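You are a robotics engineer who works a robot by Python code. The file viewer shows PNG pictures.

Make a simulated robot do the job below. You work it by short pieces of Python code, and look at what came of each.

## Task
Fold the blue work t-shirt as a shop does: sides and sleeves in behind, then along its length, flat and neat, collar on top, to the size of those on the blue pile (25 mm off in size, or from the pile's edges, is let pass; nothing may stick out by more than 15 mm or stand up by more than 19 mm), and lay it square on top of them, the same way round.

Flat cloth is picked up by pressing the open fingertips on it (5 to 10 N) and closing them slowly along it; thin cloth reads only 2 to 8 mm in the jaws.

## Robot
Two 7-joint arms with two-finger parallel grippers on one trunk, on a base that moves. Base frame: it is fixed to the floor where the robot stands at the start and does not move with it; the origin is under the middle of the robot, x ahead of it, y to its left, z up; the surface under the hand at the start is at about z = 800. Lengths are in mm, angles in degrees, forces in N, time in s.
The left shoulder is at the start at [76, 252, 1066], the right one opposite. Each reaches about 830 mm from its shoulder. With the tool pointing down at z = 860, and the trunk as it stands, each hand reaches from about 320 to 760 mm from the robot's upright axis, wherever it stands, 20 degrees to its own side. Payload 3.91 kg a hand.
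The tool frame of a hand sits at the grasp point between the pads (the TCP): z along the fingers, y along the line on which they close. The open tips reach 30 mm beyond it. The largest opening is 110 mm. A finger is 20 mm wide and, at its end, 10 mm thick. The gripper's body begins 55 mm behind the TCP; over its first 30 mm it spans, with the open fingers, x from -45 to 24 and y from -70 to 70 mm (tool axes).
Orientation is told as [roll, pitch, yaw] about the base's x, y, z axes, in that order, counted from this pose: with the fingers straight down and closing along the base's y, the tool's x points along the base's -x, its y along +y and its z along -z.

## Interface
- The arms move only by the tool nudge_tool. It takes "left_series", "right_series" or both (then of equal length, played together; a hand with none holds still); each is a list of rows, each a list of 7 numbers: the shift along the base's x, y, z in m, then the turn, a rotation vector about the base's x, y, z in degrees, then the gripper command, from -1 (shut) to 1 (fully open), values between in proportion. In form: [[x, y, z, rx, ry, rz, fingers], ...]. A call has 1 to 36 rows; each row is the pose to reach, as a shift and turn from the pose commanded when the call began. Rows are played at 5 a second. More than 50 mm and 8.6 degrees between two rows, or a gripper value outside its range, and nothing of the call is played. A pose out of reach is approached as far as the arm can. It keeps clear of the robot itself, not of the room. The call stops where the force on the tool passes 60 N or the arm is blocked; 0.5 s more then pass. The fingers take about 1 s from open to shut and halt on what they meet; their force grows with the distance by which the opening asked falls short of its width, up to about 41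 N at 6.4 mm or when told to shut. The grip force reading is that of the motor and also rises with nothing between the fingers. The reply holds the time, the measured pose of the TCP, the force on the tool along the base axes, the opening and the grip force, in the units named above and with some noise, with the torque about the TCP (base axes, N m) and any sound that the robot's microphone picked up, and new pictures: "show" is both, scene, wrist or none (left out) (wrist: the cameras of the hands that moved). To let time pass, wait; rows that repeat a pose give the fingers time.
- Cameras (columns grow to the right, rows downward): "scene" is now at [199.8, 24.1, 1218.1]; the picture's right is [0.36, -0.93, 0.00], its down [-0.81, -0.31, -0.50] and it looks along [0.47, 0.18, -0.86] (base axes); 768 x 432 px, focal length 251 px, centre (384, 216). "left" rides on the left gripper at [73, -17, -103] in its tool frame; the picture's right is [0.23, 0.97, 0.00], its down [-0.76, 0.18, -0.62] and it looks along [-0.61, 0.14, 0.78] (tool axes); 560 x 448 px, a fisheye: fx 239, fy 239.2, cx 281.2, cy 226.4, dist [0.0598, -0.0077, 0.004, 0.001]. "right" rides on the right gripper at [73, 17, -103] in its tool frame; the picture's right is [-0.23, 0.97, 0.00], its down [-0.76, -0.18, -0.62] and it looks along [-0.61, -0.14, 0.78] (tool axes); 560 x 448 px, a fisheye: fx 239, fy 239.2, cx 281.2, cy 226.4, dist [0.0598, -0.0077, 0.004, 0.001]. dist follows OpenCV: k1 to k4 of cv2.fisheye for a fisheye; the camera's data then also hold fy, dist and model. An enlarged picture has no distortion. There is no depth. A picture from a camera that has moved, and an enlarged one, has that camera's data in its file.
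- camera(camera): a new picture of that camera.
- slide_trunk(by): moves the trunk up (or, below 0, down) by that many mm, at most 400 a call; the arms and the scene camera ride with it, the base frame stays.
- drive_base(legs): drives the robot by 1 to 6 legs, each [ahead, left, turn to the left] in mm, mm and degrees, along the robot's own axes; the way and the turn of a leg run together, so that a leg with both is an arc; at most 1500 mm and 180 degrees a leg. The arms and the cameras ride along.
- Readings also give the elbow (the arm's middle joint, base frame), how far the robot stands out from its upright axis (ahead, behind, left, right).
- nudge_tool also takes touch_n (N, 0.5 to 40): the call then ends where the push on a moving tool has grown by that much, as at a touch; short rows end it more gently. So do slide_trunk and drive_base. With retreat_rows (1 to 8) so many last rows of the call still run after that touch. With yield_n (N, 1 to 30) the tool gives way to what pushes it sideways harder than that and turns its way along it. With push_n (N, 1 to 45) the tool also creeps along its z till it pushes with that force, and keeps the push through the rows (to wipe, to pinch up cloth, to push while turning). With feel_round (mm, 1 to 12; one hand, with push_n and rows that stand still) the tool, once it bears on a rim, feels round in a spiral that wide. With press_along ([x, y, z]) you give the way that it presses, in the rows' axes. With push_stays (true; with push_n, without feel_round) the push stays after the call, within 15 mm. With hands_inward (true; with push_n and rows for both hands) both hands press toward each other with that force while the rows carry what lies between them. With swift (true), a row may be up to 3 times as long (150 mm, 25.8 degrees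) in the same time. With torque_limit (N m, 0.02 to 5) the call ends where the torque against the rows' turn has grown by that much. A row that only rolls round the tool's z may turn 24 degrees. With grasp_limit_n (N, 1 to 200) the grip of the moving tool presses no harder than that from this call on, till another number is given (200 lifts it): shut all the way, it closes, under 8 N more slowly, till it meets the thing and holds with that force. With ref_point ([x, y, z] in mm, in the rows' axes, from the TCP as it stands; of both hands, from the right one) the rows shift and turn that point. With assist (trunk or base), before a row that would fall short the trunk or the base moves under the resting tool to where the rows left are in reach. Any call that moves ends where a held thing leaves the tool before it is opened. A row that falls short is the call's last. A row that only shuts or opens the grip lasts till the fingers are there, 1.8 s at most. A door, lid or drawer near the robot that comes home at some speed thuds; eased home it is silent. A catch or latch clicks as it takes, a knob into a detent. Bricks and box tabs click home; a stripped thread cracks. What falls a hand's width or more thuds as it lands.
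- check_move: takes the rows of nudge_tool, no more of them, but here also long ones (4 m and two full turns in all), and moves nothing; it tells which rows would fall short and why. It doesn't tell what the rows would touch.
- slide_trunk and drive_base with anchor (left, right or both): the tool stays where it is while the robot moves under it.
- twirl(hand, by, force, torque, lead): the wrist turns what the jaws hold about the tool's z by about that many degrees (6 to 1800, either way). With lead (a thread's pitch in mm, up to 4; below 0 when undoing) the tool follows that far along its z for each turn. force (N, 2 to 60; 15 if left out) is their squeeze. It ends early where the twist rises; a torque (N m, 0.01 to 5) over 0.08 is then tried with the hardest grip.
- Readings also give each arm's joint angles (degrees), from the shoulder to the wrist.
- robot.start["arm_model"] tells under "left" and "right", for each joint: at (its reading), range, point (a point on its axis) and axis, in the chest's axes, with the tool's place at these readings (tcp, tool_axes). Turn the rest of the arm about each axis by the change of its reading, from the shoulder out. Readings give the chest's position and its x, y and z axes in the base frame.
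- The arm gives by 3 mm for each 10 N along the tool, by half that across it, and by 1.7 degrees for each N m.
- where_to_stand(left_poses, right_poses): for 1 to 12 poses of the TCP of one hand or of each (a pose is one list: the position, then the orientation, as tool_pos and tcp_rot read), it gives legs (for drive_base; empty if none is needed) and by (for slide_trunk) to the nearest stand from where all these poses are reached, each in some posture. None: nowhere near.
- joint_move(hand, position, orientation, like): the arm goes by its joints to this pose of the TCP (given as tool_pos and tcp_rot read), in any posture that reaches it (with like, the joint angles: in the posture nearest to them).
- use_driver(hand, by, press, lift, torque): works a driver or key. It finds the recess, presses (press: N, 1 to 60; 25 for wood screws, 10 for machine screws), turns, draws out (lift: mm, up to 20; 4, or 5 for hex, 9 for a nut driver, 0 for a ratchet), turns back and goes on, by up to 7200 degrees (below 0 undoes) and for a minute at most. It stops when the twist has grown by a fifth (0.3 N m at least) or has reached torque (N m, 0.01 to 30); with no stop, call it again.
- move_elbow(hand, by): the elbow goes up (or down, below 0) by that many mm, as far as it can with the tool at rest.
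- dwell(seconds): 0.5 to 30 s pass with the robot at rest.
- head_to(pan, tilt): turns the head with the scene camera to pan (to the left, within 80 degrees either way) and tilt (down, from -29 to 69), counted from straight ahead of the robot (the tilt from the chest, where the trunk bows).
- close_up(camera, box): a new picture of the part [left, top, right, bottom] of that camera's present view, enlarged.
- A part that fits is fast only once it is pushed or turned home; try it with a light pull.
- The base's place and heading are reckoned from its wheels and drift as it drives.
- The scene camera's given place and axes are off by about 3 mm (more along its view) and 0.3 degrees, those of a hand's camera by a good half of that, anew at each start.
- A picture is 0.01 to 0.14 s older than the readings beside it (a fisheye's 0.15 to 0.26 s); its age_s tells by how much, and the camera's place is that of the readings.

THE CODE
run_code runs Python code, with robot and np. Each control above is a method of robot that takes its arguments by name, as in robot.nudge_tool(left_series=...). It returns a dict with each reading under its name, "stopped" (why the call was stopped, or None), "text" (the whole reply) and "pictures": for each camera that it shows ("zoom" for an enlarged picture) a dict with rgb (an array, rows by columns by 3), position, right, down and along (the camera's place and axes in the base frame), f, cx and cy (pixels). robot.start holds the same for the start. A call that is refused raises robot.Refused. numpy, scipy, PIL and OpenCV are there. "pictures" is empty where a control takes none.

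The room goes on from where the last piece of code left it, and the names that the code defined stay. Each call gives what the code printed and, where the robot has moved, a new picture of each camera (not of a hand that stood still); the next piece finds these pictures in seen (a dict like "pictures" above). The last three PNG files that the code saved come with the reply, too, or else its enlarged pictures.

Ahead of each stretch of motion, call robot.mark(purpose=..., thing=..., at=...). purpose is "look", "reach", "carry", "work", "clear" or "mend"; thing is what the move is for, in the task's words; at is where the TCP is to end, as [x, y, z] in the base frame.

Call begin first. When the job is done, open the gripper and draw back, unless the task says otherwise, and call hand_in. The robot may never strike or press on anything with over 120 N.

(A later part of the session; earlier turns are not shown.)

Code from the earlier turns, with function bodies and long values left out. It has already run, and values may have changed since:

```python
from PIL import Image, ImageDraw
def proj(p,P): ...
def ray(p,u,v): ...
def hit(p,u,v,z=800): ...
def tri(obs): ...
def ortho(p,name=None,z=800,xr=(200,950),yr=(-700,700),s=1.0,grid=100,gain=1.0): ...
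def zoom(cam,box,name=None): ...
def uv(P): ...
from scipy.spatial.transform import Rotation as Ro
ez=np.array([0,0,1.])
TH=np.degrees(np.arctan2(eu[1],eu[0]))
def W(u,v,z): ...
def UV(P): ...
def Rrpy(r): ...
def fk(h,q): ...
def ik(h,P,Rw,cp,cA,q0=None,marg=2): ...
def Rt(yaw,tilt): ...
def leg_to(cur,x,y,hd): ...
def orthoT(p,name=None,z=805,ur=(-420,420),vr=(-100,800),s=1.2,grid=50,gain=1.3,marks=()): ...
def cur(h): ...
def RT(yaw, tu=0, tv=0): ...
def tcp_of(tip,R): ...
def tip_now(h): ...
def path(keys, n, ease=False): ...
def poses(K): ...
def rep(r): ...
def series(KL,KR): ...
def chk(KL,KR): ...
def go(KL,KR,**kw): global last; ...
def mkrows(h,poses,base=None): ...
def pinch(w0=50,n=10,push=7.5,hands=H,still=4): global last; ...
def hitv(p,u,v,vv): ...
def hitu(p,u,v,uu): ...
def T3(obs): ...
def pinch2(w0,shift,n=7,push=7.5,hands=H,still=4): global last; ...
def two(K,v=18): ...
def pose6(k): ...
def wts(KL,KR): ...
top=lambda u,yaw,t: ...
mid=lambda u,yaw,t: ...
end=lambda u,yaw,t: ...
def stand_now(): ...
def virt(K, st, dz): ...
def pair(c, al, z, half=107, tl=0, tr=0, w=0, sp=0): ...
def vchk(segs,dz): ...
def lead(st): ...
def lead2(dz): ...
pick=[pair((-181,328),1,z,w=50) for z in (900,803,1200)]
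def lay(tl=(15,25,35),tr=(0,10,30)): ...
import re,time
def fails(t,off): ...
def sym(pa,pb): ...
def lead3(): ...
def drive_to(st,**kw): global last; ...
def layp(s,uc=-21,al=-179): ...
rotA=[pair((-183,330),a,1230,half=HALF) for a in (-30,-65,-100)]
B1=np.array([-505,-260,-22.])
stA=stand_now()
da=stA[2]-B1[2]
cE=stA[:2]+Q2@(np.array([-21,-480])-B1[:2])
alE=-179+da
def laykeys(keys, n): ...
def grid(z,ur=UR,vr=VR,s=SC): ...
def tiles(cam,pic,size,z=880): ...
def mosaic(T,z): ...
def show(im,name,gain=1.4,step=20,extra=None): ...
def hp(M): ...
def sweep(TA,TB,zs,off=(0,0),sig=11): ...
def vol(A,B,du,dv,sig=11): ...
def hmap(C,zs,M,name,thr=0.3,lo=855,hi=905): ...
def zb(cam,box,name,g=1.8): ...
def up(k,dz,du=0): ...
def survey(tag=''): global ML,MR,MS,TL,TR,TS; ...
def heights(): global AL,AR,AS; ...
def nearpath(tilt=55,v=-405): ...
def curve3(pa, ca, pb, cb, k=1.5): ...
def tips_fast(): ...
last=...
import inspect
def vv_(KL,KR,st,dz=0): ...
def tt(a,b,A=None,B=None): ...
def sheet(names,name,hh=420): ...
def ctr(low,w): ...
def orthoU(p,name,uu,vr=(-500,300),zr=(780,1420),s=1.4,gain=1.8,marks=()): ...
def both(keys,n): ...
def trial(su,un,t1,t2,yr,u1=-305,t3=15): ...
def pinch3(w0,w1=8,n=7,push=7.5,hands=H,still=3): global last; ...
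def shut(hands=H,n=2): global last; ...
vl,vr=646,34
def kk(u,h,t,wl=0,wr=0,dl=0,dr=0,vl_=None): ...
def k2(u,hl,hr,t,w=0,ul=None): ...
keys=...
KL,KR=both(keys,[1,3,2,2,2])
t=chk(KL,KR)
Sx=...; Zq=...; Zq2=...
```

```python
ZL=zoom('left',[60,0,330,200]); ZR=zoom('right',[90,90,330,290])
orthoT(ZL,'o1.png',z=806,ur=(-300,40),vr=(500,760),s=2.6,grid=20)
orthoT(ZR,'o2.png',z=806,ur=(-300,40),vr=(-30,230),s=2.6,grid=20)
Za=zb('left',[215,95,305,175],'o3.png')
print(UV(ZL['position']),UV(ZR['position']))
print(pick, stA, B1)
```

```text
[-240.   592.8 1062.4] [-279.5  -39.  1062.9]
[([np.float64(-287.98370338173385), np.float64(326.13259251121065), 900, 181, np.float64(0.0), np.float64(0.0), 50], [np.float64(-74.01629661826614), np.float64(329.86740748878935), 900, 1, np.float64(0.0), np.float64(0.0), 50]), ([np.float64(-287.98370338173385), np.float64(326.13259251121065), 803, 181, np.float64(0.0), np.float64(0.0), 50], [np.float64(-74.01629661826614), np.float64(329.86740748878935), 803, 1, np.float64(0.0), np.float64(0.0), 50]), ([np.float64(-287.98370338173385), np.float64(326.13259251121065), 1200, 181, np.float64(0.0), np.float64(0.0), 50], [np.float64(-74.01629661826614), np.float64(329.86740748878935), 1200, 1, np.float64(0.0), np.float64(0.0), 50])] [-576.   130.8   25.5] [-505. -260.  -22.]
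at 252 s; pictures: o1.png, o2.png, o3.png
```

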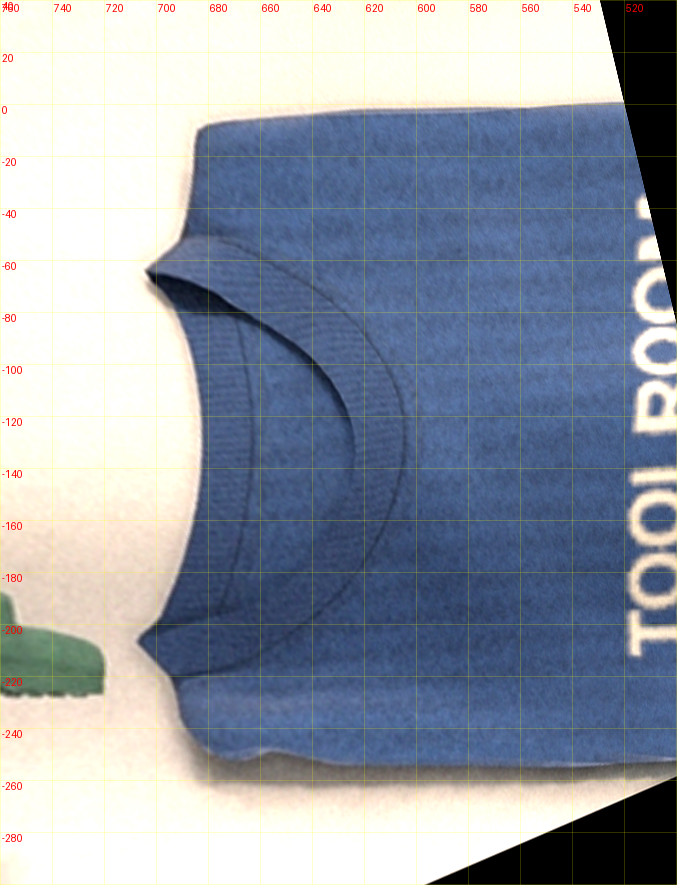

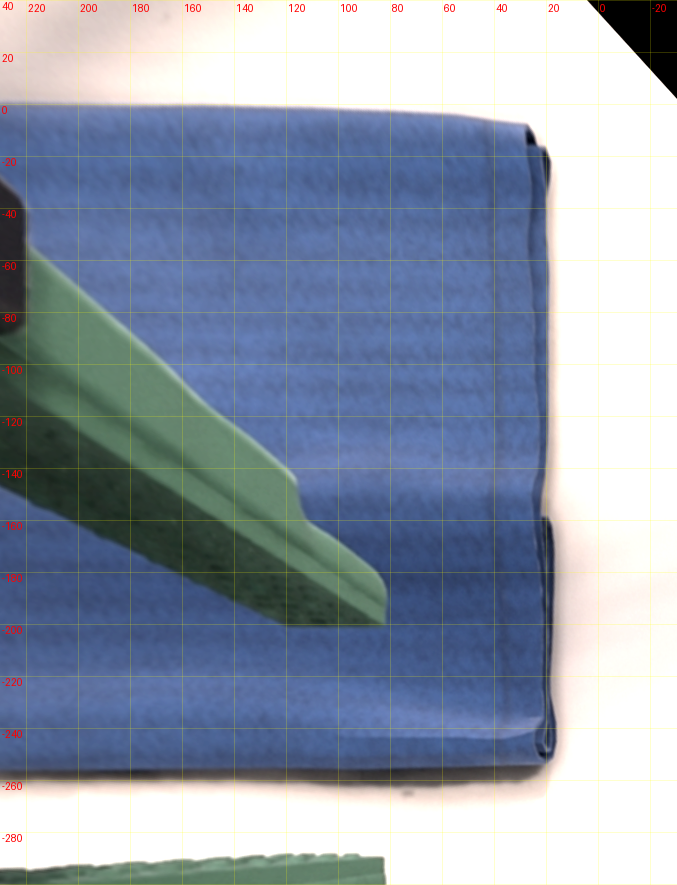

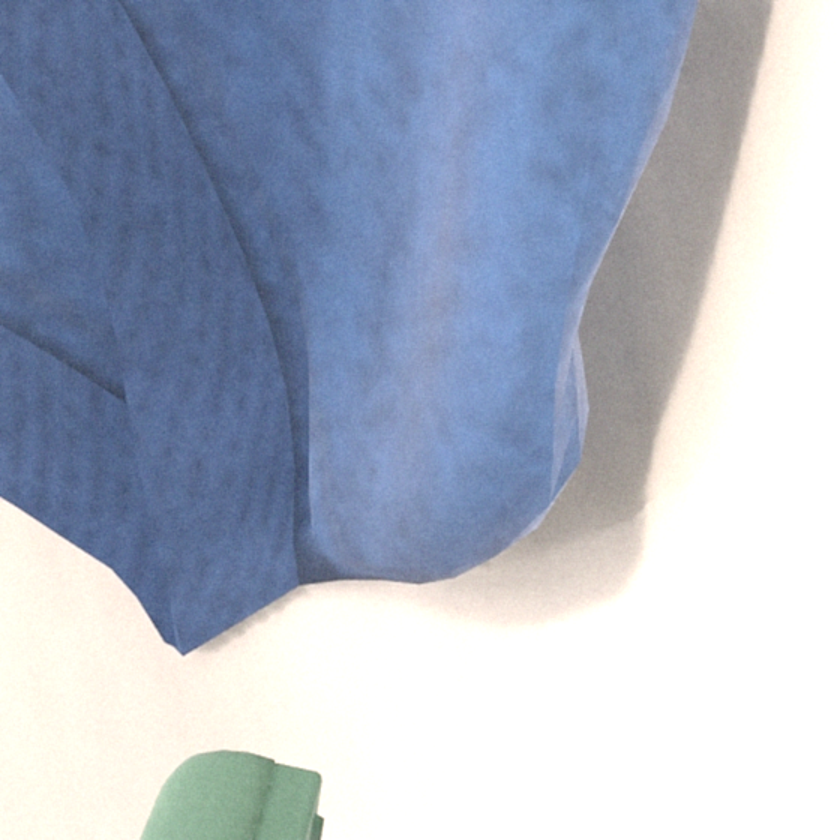

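```python
RTH=Ro.from_rotvec(ez*TH,degrees=True)
def vpair(k,half=50,sl=22,sr=22):
    # k: u,v,z, alpha (left->right), lean left, lean right (about the ridge; + = fingers toward the collar side), width
    u,v,z,al,ll,lr,w=k; Q=Ro.from_rotvec(ez*al,degrees=True); out=[]
    for sg,yaw,s,le in ((-1,180,sl,ll),(1,0,sr,lr)):
        R=RTH*Q*Ro.from_rotvec([le,0,0],degrees=True)*Ro.from_rotvec([0,sg*s,0],degrees=True)*Ro.from_rotvec([0,0,yaw],degrees=True)
        tip=np.array([u,v,z])+Q.apply([sg*half,0,0])
        out.append((tcp_of(tip,R),R,w))
    return out
def vv2(PP,st,dz=0):
    sn=stand_now(); Q=Ro.from_rotvec(ez*(sn[2]-st[2]),degrees=True)
    return [[(W(sn[0],sn[1],0)+Q.apply(P-W(st[0],st[1],dz)),Q*R,w) for P,R,w in pp] for pp in PP]
def ser(PP): return dict(left_series=mkrows('left',[p[0] for p in PP]),right_series=mkrows('right',[p[1] for p in PP]))
def camgap(pp):
    pts=[]
    for (P,R,w),sy in zip(pp,(-1,1)):
        al=np.array([-0.61,-0.14*sy,0.78]); dn=np.array([-0.76,-0.18*sy,-0.62]); rt=np.cross(dn,al)
        c=np.array([73,17*sy,-103])-14*al
        g=np.array([c+a*al+b*dn+d*rt for a in np.linspace(-15,15,5) for b in np.linspace(-15,15,5) for d in np.linspace(-15,15,5)])
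        bd=np.array([[24,y,z] for y in np.linspace(-70,70,15) for z in np.linspace(-55,-110,6)])
        pts.append(P+R.apply(np.vstack([g,bd])))
    return float(np.min(np.linalg.norm(pts[0][:,None]-pts[1][None],axis=2)))
pp=vpair([-131,345,805,0,0,0,44]); print([UV(p[0]) for p in pp],camgap(pp), camgap(vpair([0,0,900,0,0,0,0],sl=14,sr=30)),camgap(vpair([0,0,900,0,0,0,0],half=104,sl=0,sr=0)))
pp=vpair([-15,-141,884,-180,30,30,0]); print([(UV(p[0]),UV(p[0]-p[1].apply([0,0,30]))) for p in pp])
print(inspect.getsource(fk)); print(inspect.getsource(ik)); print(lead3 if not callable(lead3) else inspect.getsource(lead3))
print(last['text'])
```

```text
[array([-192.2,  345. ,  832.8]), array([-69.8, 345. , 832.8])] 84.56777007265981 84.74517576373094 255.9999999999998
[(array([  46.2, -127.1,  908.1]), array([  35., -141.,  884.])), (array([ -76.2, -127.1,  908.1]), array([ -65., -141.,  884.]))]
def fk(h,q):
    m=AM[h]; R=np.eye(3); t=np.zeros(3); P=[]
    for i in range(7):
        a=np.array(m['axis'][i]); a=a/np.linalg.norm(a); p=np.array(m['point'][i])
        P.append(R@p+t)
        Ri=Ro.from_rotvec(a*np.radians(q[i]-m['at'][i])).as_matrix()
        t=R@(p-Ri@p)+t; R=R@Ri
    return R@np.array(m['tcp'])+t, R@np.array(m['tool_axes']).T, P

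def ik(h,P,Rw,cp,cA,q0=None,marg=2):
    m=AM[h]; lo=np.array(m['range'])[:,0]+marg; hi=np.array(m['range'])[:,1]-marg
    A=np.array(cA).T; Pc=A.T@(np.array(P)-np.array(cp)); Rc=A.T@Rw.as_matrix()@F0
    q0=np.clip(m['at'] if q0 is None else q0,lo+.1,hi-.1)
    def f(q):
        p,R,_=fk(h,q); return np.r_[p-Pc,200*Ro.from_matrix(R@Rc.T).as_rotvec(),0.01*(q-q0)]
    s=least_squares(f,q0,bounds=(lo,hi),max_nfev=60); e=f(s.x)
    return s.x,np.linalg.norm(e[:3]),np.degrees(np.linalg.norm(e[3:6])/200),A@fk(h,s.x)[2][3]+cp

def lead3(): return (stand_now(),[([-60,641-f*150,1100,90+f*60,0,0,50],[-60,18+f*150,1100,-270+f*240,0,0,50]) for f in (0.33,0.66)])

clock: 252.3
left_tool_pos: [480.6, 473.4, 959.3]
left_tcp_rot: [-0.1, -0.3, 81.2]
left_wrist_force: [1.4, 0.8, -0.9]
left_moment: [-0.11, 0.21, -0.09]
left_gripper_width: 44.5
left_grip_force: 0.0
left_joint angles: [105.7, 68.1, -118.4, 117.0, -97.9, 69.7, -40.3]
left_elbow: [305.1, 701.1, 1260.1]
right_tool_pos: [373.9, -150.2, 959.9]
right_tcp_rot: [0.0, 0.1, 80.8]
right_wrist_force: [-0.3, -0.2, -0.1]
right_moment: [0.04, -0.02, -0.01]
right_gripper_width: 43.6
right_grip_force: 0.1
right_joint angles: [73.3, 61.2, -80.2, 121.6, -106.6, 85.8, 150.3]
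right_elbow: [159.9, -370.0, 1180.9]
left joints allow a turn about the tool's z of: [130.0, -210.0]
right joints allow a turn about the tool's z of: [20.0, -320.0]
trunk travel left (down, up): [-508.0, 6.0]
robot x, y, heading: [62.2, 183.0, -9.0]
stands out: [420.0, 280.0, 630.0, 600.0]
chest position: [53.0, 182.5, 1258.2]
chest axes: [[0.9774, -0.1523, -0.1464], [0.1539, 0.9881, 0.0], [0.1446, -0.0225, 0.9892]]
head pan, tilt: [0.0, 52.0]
at 252 s; pictures: none, as the robot has not moved
```

```python
FF=np.array([-1,1,-1.])
def camgap(pp):
    pts=[]
    for (P,R,w),sy in zip(pp,(-1,1)):
        al=np.array([-0.61,-0.14*sy,0.78]); dn=np.array([-0.76,-0.18*sy,-0.62]); rt=np.cross(dn,al)
        c=np.array([73,17*sy,-103])-14*al
        g=np.array([c+a*al+b*dn+d*rt for a in np.linspace(-15,15,5) for b in np.linspace(-15,15,5) for d in np.linspace(-15,15,5)])
        bd=np.array([[24,y,z] for y in np.linspace(-70,70,15) for z in np.linspace(-55,-110,6)])
        pts.append(P+R.apply(np.vstack([g,bd])*FF))
    return float(np.min(np.linalg.norm(pts[0][:,None]-pts[1][None],axis=2)))
print(camgap(vpair([0,0,900,0,0,0,0])), camgap(vpair([0,0,900,0,0,0,0],sl=14,sr=30)),camgap(vpair([0,0,900,0,0,0,0],half=104,sl=0,sr=0)),camgap(vpair([0,0,900,0,0,0,0],half=52,sl=23,sr=23)))
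# draw the assumed camera box on a scene zoom
Zq=zoom('scene',[170,170,270,250]); I=Image.fromarray(np.clip(Zq['rgb']*1.5,0,255).astype(np.uint8)).resize((1152,648)); D=ImageDraw.Draw(I)
P_,R_=cur('left'); sy=-1
al=np.array([-0.61,-0.14*sy,0.78]); dn=np.array([-0.76,-0.18*sy,-0.62]); rt=np.cross(dn,al); c=np.array([73,17*sy,-103])-14*al
C8=np.array([c+a*al+b*dn+d*rt for a in (-15,15) for b in (-15,15) for d in (-15,15)]); q=proj(Zq,P_+R_.apply(C8*FF))*1.5
for i in range(8):
    for j in range(i):
        if bin(i^j).count('1')==1: D.line([tuple(q[i]),tuple(q[j])],fill=(255,0,0))
I.save('o1.png')
```

```text
13.95457904652998 16.523277080773138 0.41199999999976444 24.080860806944294
at 252 s; pictures: o1.png
```

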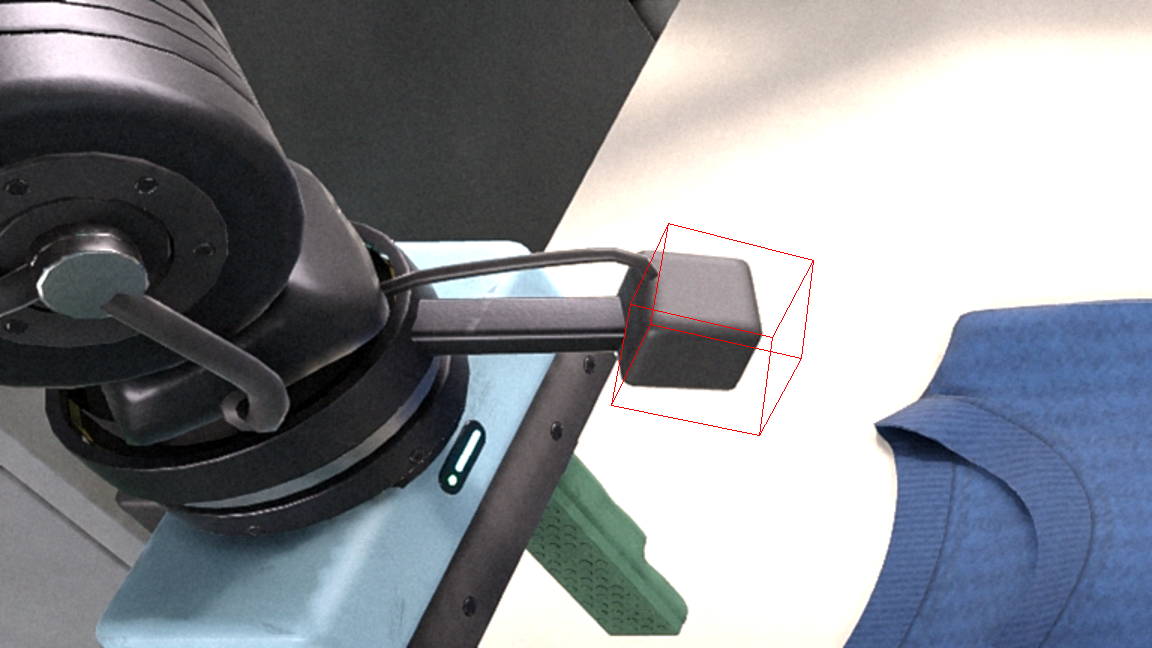

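```python
print(np.array(rotA) if not callable(rotA) else '', cE, alE, da)
SL,SR,HF=21,21,50
def vp(k): return vpair(k,HF,SL,SR)
def vkeys(keys,n): return [vp(k) for k in path(keys,n)]
def vtest(segs,lead=True):
    PP=[]
    if lead:
        sn=stand_now()
        for f in (0.33,0.66):
            KL=[[sn[0]+420,640-f*170,1000,90+f*60,0,0,44]]; KR=[[sn[0]+420,30+f*170,1000,-270+f*240,0,0,44]]
            PP.append([poses(KL)[0],poses(KR)[0]])
    for st,pp,dz in segs: PP+=vv2(pp,st,dz)
    print(len(PP),robot.check_move(**ser(PP))['text'])
stA=[-526,150,25]; stB=[-505,-260,-22]
pk=[vp([-131,345,z,0,0,0,44]) for z in (900,805,1000,1190)]
def rel(c,st): 
    a=np.radians(st[2]); d=np.array(c)-st[:2]; return np.array([d[0]*np.cos(a)+d[1]*np.sin(a),-d[0]*np.sin(a)+d[1]*np.cos(a)])
print(rel([-131,345],stA),rel([-15,-494],stB))
rot=vkeys([[-131,345,1190,0,0,0,0],[-90,300,1210,-70,0,0,0]],2)
lay=[vp([-40,-450,1210,-150,5,0,0])]+[vp([-15,v,z,-180,a,b,0]) for v,z,a,b in ((-494,1195,20,10),(-445,1160,20,10),(-385,1140,20,12),(-332,1099,22,15),(-268,1036,25,20))]
lay2=[vp([-15,v,z,-180,a,b,0]) for v,z,a,b in ((-268,1036,25,20),(-200,972,30,25),(-162,919,33,30),(-141,884,36,34))]
vtest([(stA,pk,0),(stA,rot,0),(stB,lay,0),([-500,-60,-18],lay2,0)])
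```

```text
[[[-273.2  382.1 1230.   150.     0.     0.     0. ]
  [ -92.8  277.9 1230.   -30.     0.     0.     0. ]]

 [[-227.   424.4 1230.   115.     0.     0.     0. ]
  [-139.   235.6 1230.   -65.     0.     0.     0. ]]

 [[-164.9  432.6 1230.    80.    -0.     0.     0. ]
  [-201.1  227.4 1230.  -100.    -0.     0.     0. ]]] [-86.9 339.2] -131.4722654270503 47.5277345729497
[440.4   9.8] [542.  -33.4]
18 left hand would fall short: row 10 (row 10: the arm is stretched; short by 20.0 mm and 8.0 degrees; another posture of the arm reaches the last pose; with assist the robot looks for a place from which the rows are in reach)
right hand would fall short: row 14 (row 14: the arm would meet the robot's body; short by 12.0 mm and 1.0 degrees; another posture of the arm reaches the last pose; with assist the robot looks for a place from which the rows are in reach)
at 252 s; pictures: scene
```

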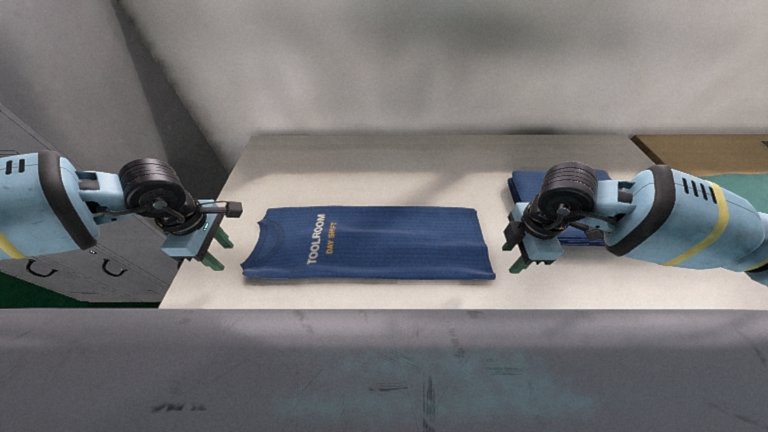

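```python
def layset(L): return [vp([-15,v,z,-180,a,b,0]) for v,z,a,b in L]
for stB,a0,b0,stC in (([-505,-290,-22],28,15,[-500,-90,-18]),([-505,-310,-22],25,15,[-500,-110,-18]),([-505,-330,-22],20,20,[-500,-120,-18]),([-505,-290,-22],25,25,[-500,-90,-18])):
    lay=[vp([-40,-450,1210,-150,10,5,0])]+layset(((-494,1195,a0,b0),(-490,1170,a0,b0),(-445,1160,a0,b0),(-385,1140,a0,b0),(-332,1099,a0,b0)))
    lay2=layset(((-332,1099,a0,b0),(-268,1036,28,24),(-200,972,30,28),(-162,919,33,32),(-141,884,36,35)))
    print(stB,a0,b0,stC,end=' '); vtest([(stA,pk,0),(stA,rot,0),(stB,lay,0),(stC,lay2,0)])
```

```text
[-505, -290, -22] 28 15 [-500, -90, -18] 19 left hand would fall short: row 15 (row 15: the arm is stretched; short by 11.0 mm and 0.0 degrees; another posture of the arm reaches the last pose; with assist the robot looks for a place from which the rows are in reach)
right hand would fall short: row 19 (row 19: the arm would meet the robot's body; short by 30.0 mm and 2.0 degrees; another posture of the arm reaches the last pose; with assist the robot looks for a place from which the rows are in reach)
[-505, -310, -22] 25 15 [-500, -110, -18] 19 right hand would fall short: row 19 (row 19: the arm would meet the robot's body; short by 40.0 mm and 3.0 degrees; no clear posture reaches the last pose from here; it does with the base 71.0 mm ahead and 71.0 to the left; it does with the tool turned by [13.0, 5.0, 4.0] degrees about the base axes; with assist the robot looks for a place from which the rows are in reach)
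[-505, -330, -22] 20 20 [-500, -120, -18] 19 left hand would fall short: row 15 (row 15: the arm is stretched; short by 9.0 mm and 0.0 degrees; another posture of the arm reaches the last pose; with assist the robot looks for a place from which the rows are in reach)
right hand would fall short: row 14, 19 (row 14: the arm would meet the robot's body; short by 33.0 mm and 0.0 degrees; no clear posture reaches the last pose from here; it does with the base 71.0 mm ahead and 71.0 to the left; it does with the tool turned by [13.0, 5.0, 4.0] degrees about the base axes; with assist the robot looks for a place from which the rows are in reach)
[-505, -290, -22] 25 25 [-500, -90, -18] 19 left hand would fall short: row 15 (row 15: the arm is stretched; short by 21.0 mm and 0.0 degrees; another posture of the arm reaches the last pose; with assist the robot looks for a place from which the rows are in reach)
right hand would fall short: row 19 (row 19: the arm would meet the robot's body; short by 17.0 mm and 1.0 degrees; another posture of the arm reaches the last pose; with assist the robot looks for a place from which the rows are in reach)
at 252 s; pictures: scene
```

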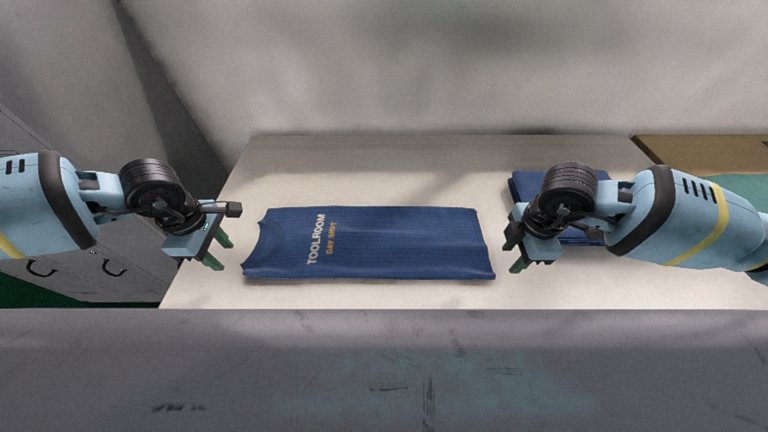

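```python
def vtxt(segs):
    PP=[]; sn=stand_now()
    for f in (0.33,0.66):
        KL=[[sn[0]+420,640-f*170,1000,90+f*60,0,0,44]]; KR=[[sn[0]+420,30+f*170,1000,-270+f*240,0,0,44]]
        PP.append([poses(KL)[0],poses(KR)[0]])
    for st,pp,dz in segs: PP+=vv2(pp,st,dz)
    t=robot.check_move(**ser(PP))['text']
    return [(m[0],m[1],m[2][:28],m[3]) for m in re.findall(r'(left|right) hand would fall short: row ([\d, ]+) \(row \d+: ([^;]*); short by ([\d.]+)',t)] or t
stB=[-505,-300,-22]
lay=[vp([-40,-450,1210,-150,10,5,0])]+layset(((-494,1195,25,12),(-490,1170,25,12),(-445,1160,25,12),(-385,1140,26,13),(-332,1099,28,15),(-300,1068,30,17)))
lay2=layset(((-300,1068,30,17),(-268,1036,30,20),(-200,972,32,26),(-162,919,34,30),(-141,884,36,32)))
for hd in (-12,-18,-24):
    for v0 in (-40,-65,-90):
        stC=[-497 if hd>-15 else -502 if hd>-20 else -508,v0,hd]
        print(stC,vtxt([(stA,pk,0),(stA,rot,0),(stB,lay,0),(stC,lay2,0)]))
```

```text
[-497, -40, -12] [('left', '16, 17', 'the arm is stretched', '56.0'), ('right', '15', 'the arm would meet the robot', '11.0')]
[-497, -65, -12] [('left', '16, 17', 'the arm is stretched', '34.0'), ('right', '15', 'the arm would meet the robot', '11.0')]
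[-497, -90, -12] [('left', '16', 'the arm is stretched', '12.0'), ('right', '15', 'the arm would meet the robot', '11.0')]
[-502, -40, -18] [('left', '16', 'the arm is stretched', '24.0'), ('right', '15', 'the arm would meet the robot', '11.0')]
[-502, -65, -18] [('right', '15', 'the arm would meet the robot', '11.0')]
[-502, -90, -18] [('right', '15', 'the arm would meet the robot', '11.0')]
[-508, -40, -24] [('right', '15', 'the arm would meet the robot', '11.0')]
[-508, -65, -24] [('right', '15, 20', 'the arm would meet the robot', '11.0')]
[-508, -90, -24] [('right', '15, 19, 20', 'the arm would meet the robot', '11.0')]
at 252 s; pictures: scene
```

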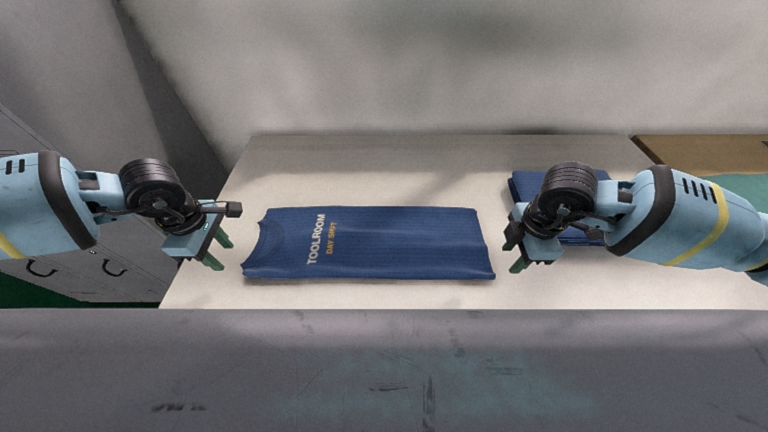

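```python
robot.mark(purpose='reach',thing='blue work t-shirt (middle of its length)',at=[float(x) for x in W(-181,345,833)])
r=drive_to([-530,150,25])
Sx=robot.camera(camera='scene')['pictures']['scene']
orthoT(Sx,'o1.png',z=810,ur=(-330,160),vr=(-520,780),s=1.1)
```

```text
leg [  56.1 -180.7   24.9]
stopped None t 254.7
left tip [-347.5  622.   929. ] rot [-0.1, -0.2, 106.4] F(uvz) [ 0.8  1.8 -1. ] w 44.5 g 0.0 q [105.7, 68.1, -118.4, 117.0, -97.9, 69.7, -40.3]
right tip [-83.9  47.6 930.1] rot [0.0, 0.1, 106.1] F(uvz) [-0.1  0.1  0.3] w 43.6 g 0.0 q [73.3, 61.2, -80.2, 121.6, -106.6, 85.9, 150.4]
stand [-524.6  146.2   25.7]
at 255 s; pictures: scene, right, left, o1.png
```

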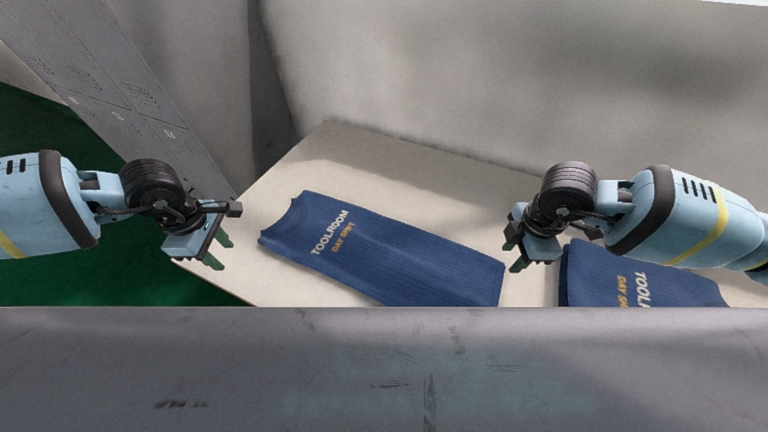

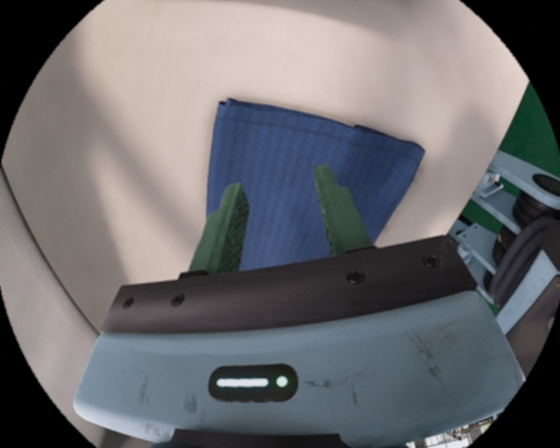

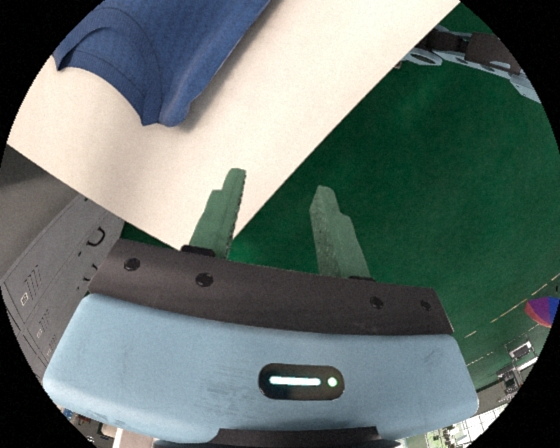

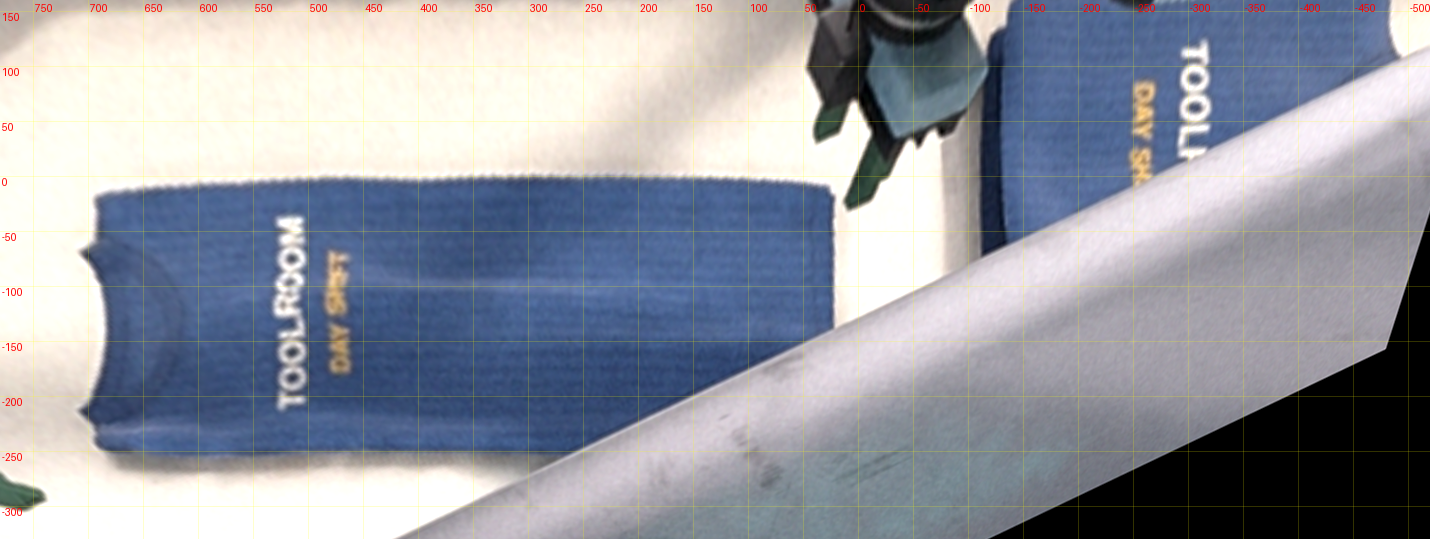

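```python
hd=stand_now()[2]
KL=path([[*tip_now('left'),90+hd,0,0,44],[-250,410,930,175,15,0,44],[-205,348,880,180,21,0,44],[-183,345,842,180,21,0,44]],[25,5,3])
KR=path([[*tip_now('right'),-270+hd,0,0,44],[-20,270,935,-38,-12,0,44],[-52,341,882,0,-21,0,44],[-79,345,842,0,-21,0,44]],[25,5,3])
print([round(camgap(pp)) for pp in zip(poses(KL),poses(KR))])
t=chk(KL,KR)
if 'every row' in t:
    r=go(KL,KR,show='both')
    Zq=zb('scene',[260,130,520,300],'o1.png')
    Rx=robot.camera(camera='right')['pictures']['right']; Lx=robot.camera(camera='left')['pictures']['left']
    orthoT(Lx,'o2.png',z=808,ur=(-300,40),vr=(150,540),s=2,grid=20,marks=[tip_now('left'),tip_now('right')])
    orthoT(Rx,'o3.png',z=808,ur=(-300,40),vr=(150,540),s=2,grid=20,marks=[tip_now('left'),tip_now('right')])
```

```text
[529, 504, 480, 456, 433, 410, 388, 367, 347, 328, 310, 294, 280, 268, 257, 248, 240, 235, 225, 206, 189, 173, 159, 148, 138, 118, 100, 84, 71, 61, 45, 28, 12]
every row is in reach
Traceback (most recent call last):
  File "code124", line 8, in <module>
    r=go(KL,KR,show='both')
  File "code9", line 34, in go
    r=robot.nudge_tool(**series(KL,KR),**kw); last=r; rep(r); return r
Refused: row 1 steps farther than a row can; nothing moved
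at 255 s; pictures: scene
```

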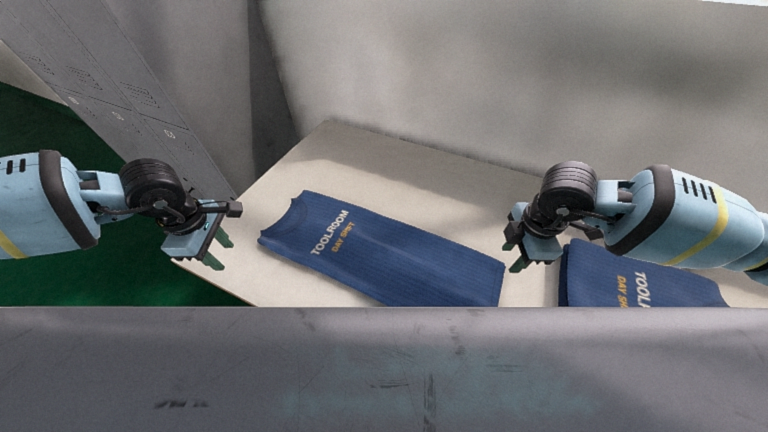

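```python
KL=path([[*tip_now('left'),90+hd,0,0,44],[-250,410,930,175,15,0,44],[-205,348,880,180,21,0,44],[-183,345,842,180,21.5,0,44]],[27,5,3])
KR=path([[*tip_now('right'),-270+hd,0,0,44],[-20,270,935,-38,-12,0,44],[-52,341,882,0,-21,0,44],[-79,345,842,0,-21.5,0,44]],[27,5,3])
r=go(KL,KR,show='both')
Zq=zb('scene',[260,130,520,300],'o1.png')
Rx=robot.camera(camera='right')['pictures']['right']; Lx=robot.camera(camera='left')['pictures']['left']
orthoT(Lx,'o2.png',z=808,ur=(-300,40),vr=(150,540),s=2,grid=20,marks=[tip_now('left'),tip_now('right')])
orthoT(Rx,'o3.png',z=808,ur=(-300,40),vr=(150,540),s=2,grid=20,marks=[tip_now('left'),tip_now('right')])
```

```text
stopped None t 262.7
left tip [-182.4  344.2  843.5] rot [-0.1, 21.2, 170.8] F(uvz) [ 0.4  2.1 -0.8] w 44.5 g 0.0 q [81.4, 23.1, -108.8, 109.2, -135.7, 65.3, 74.8]
right tip [-78.3 344.9 842.7] rot [0.3, 21.4, -8.9] F(uvz) [-0.4 -0.4  0.5] w 43.6 g 0.1 q [76.2, -1.3, -85.2, 37.3, -88.3, 85.1, -118.0]
at 263 s; pictures: scene, right, left, o1.png, o2.png, o3.png
```

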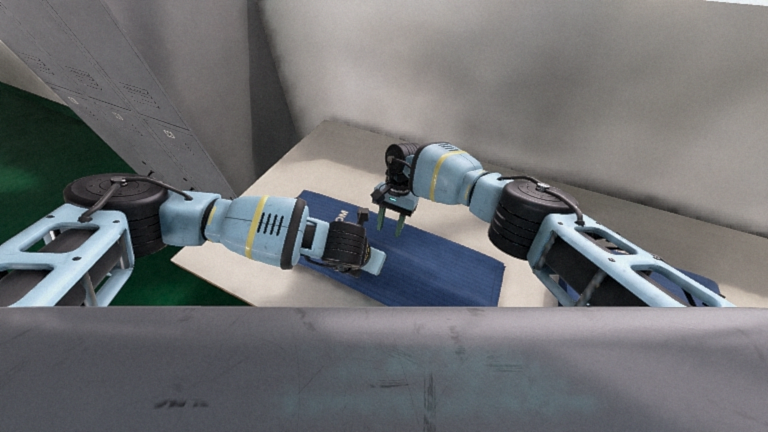

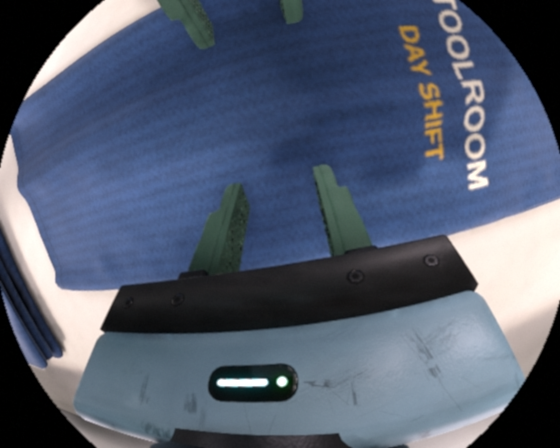

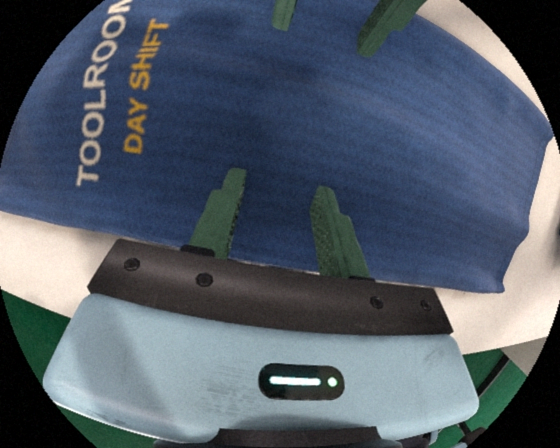

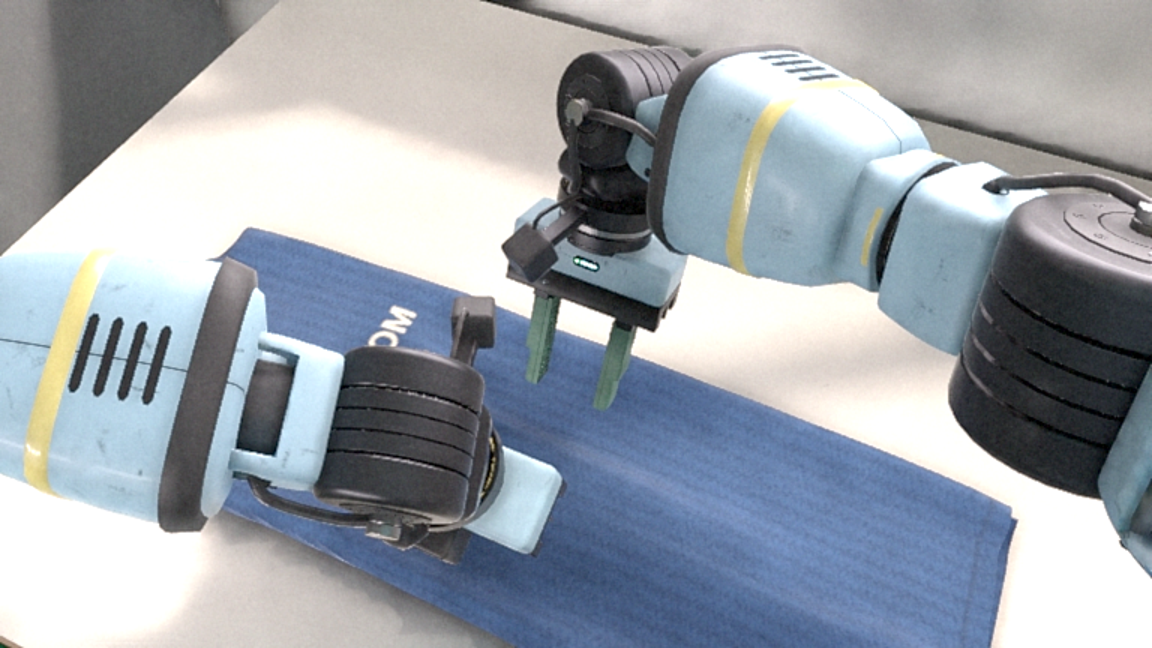

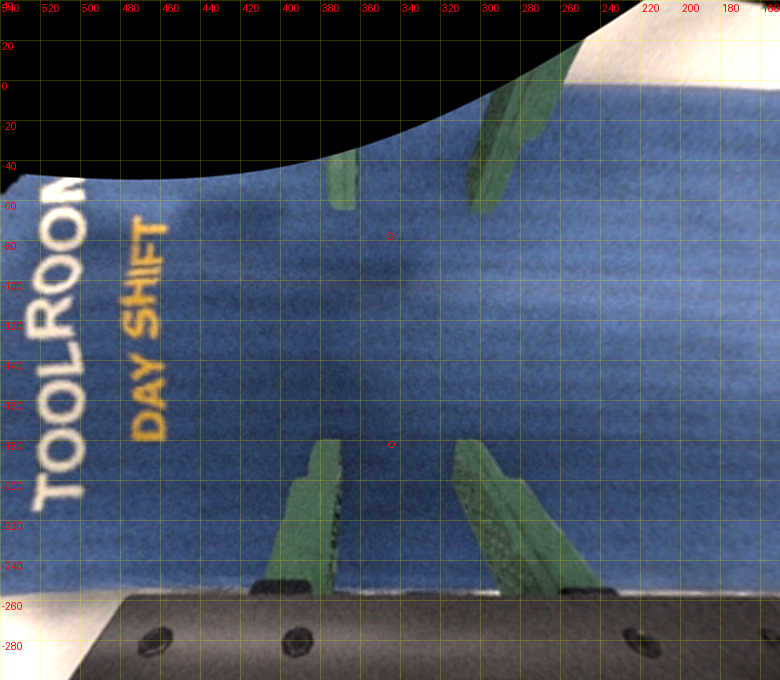

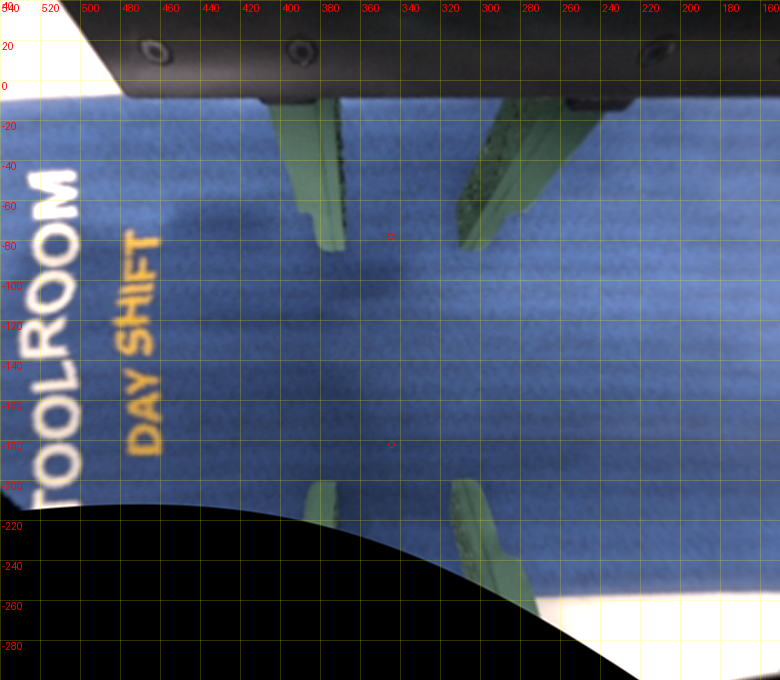

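```python
KL=path([[*tip_now('left'),180,21.5,0,44],[-183,344,817,180,21.5,0,44],[-183,344,808.5,180,21.5,0,44]],[2,2])
KR=path([[*tip_now('right'),0,-21.5,0,44],[-83,346,817,0,-21.5,0,44],[-83,346,808.5,0,-21.5,0,44]],[2,2])
r=go(KL,KR,show='none')
r=pinch3(44,w1=12,push=8)
r=shut()
Zq=zb('left',[200,100,360,260],'o1.png'); Zq2=zb('right',[200,100,360,260],'o2.png')
```

```text
stopped None t 263.9
left tip [-183.6  343.7  808.4] rot [0.2, 21.9, 170.8] F(uvz) [0.1 2.5 0.1] w 44.5 g 0.1 q [77.2, 22.4, -110.0, 105.3, -140.4, 62.3, 75.1]
right tip [-83.3 346.  808.5] rot [-0.5, 21.7, -9.2] F(uvz) [-0.3 -0.5  0.8] w 43.6 g 0.0 q [73.7, -7.1, -85.9, 25.1, -88.7, 83.1, -124.4]
stopped stopped in row 10 (left hand): the held thing left the tool; the commanded pose is now the measured one t 268.1
left tip [-180.3  343.7  807.3] rot [0.1, 22.0, 170.8] F(uvz) [-0.1  2.1  0.8] w 10.8 g 1.1 q [77.0, 22.1, -109.6, 104.7, -140.5, 62.3, 74.7]
right tip [-84.6 347.9 806.9] rot [0.1, 21.5, -9.0] F(uvz) [-0.6 -1.   2.1] w 10.9 g 1.3 q [73.5, -6.6, -85.9, 26.6, -88.9, 82.4, -123.7]
stopped None t 273.4
left tip [-180.3  343.6  807.3] rot [0.0, 22.2, 170.8] F(uvz) [1.3 2.2 2. ] w 4.5 g 12.3 q [76.9, 22.1, -109.6, 104.7, -140.7, 62.3, 74.8]
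right tip [-85.  347.6 806.4] rot [0.2, 21.4, -9.0] F(uvz) [0.2 0.  4.2] w 4.3 g 10.6 q [73.4, -6.4, -86.0, 27.0, -88.9, 82.2, -123.5]
at 273 s; pictures: scene, right, left, o1.png, o2.png
```

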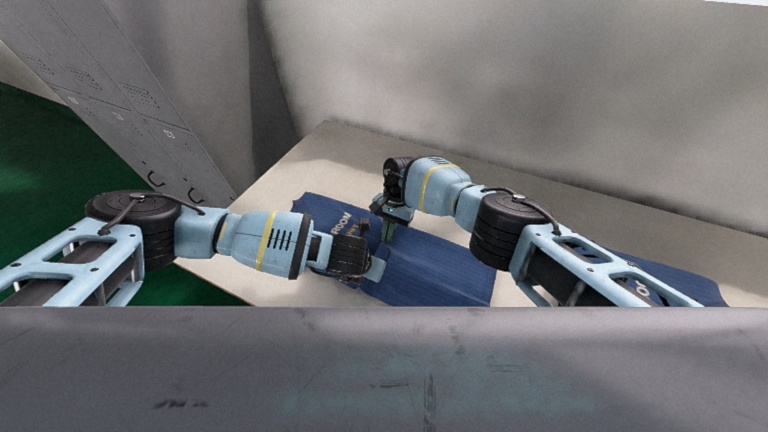

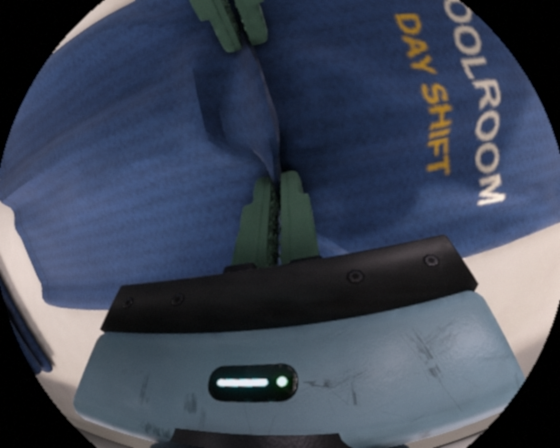

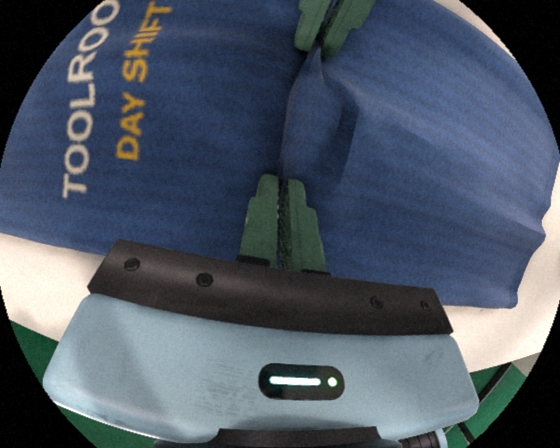

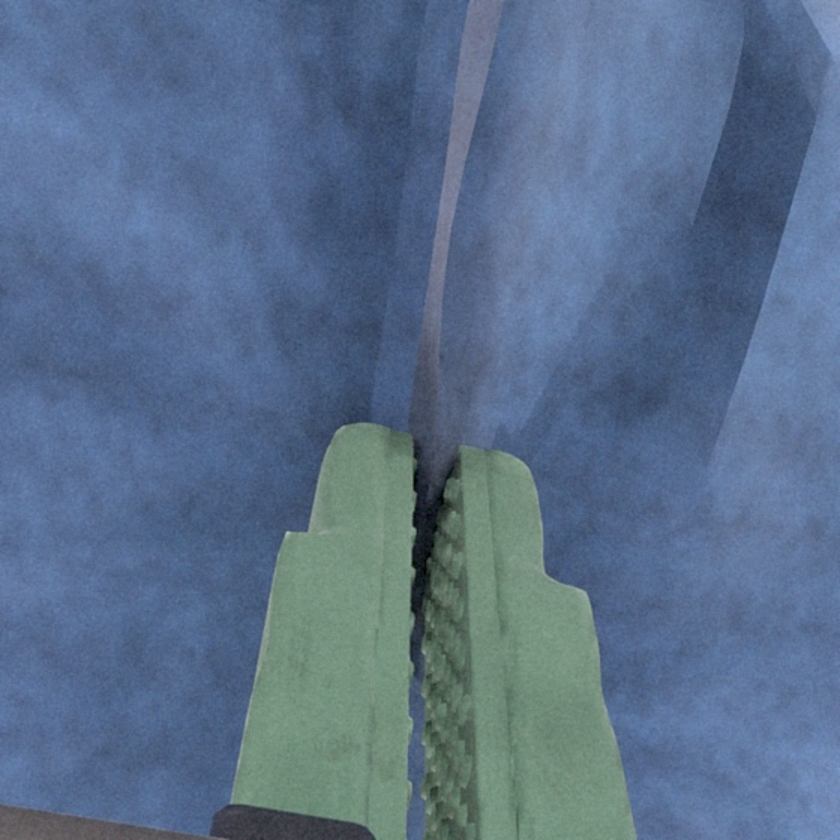

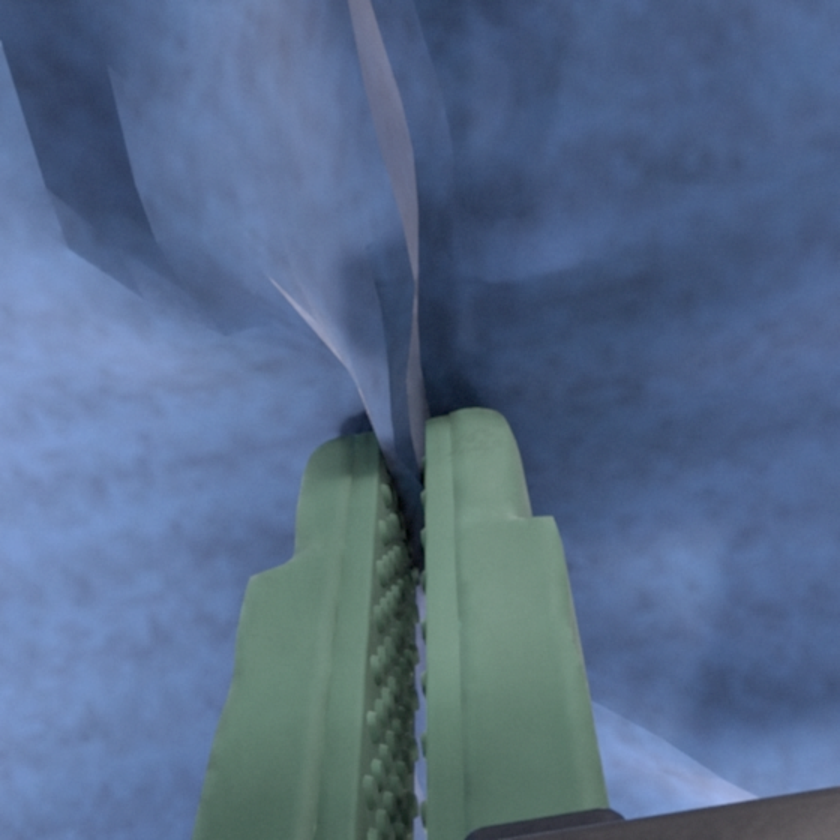

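```python
Za=zb('left',[470,110,560,330],'o1.png'); Zb=zb('right',[0,170,110,330],'o2.png'); Zc=zb('scene',[330,200,520,310],'o3.png')
Sx=robot.camera(camera='scene')['pictures']['scene']
for px in ((497,264),(490,306)): print(UV(hit(Sx,*px,808)))
print(last['text'][:900])
```

```text
[-19.2  42.  808. ]
[-143.5   37.   808. ]
clock: 273.4
left_tool_pos: [493.3, 144.9, 835.1]
left_tcp_rot: [0.0, 22.2, 170.8]
left_wrist_force: [1.6, 2.0, 2.0]
left_mean force: [1.45, 1.91, 1.84]
left_moment: [-0.26, -0.02, -0.21]
left_gripper_width: 4.5
left_grip_force: 12.3
left_joint angles: [76.9, 22.1, -109.6, 104.7, -140.7, 62.3, 74.8]
left_elbow: [322.0, 423.0, 1128.8]
right_tool_pos: [610.0, 130.1, 834.3]
right_tcp_rot: [0.2, 21.4, -9.0]
right_wrist_force: [0.2, 0.0, 4.2]
right_mean force: [0.12, -0.01, 3.85]
right_moment: [0.05, -0.04, -0.04]
right_gripper_width: 4.3
right_grip_force: 10.6
right_joint angles: [73.4, -6.4, -86.0, 27.0, -88.9, 82.2, -123.5]
right_elbow: [478.1, -90.3, 1119.1]
left joints allow a turn about the tool's z of: [280.0, -140.0]
right joints allow a turn about the tool's z of: [290.0, -40.0]
trunk travel left (down, up): [-509.0, 5.0]
robot x, y, heading: [133.5, 2.4, 16.6]
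stands out: [620.0, 28
at 273 s; pictures: o1.png, o2.png, o3.png
```

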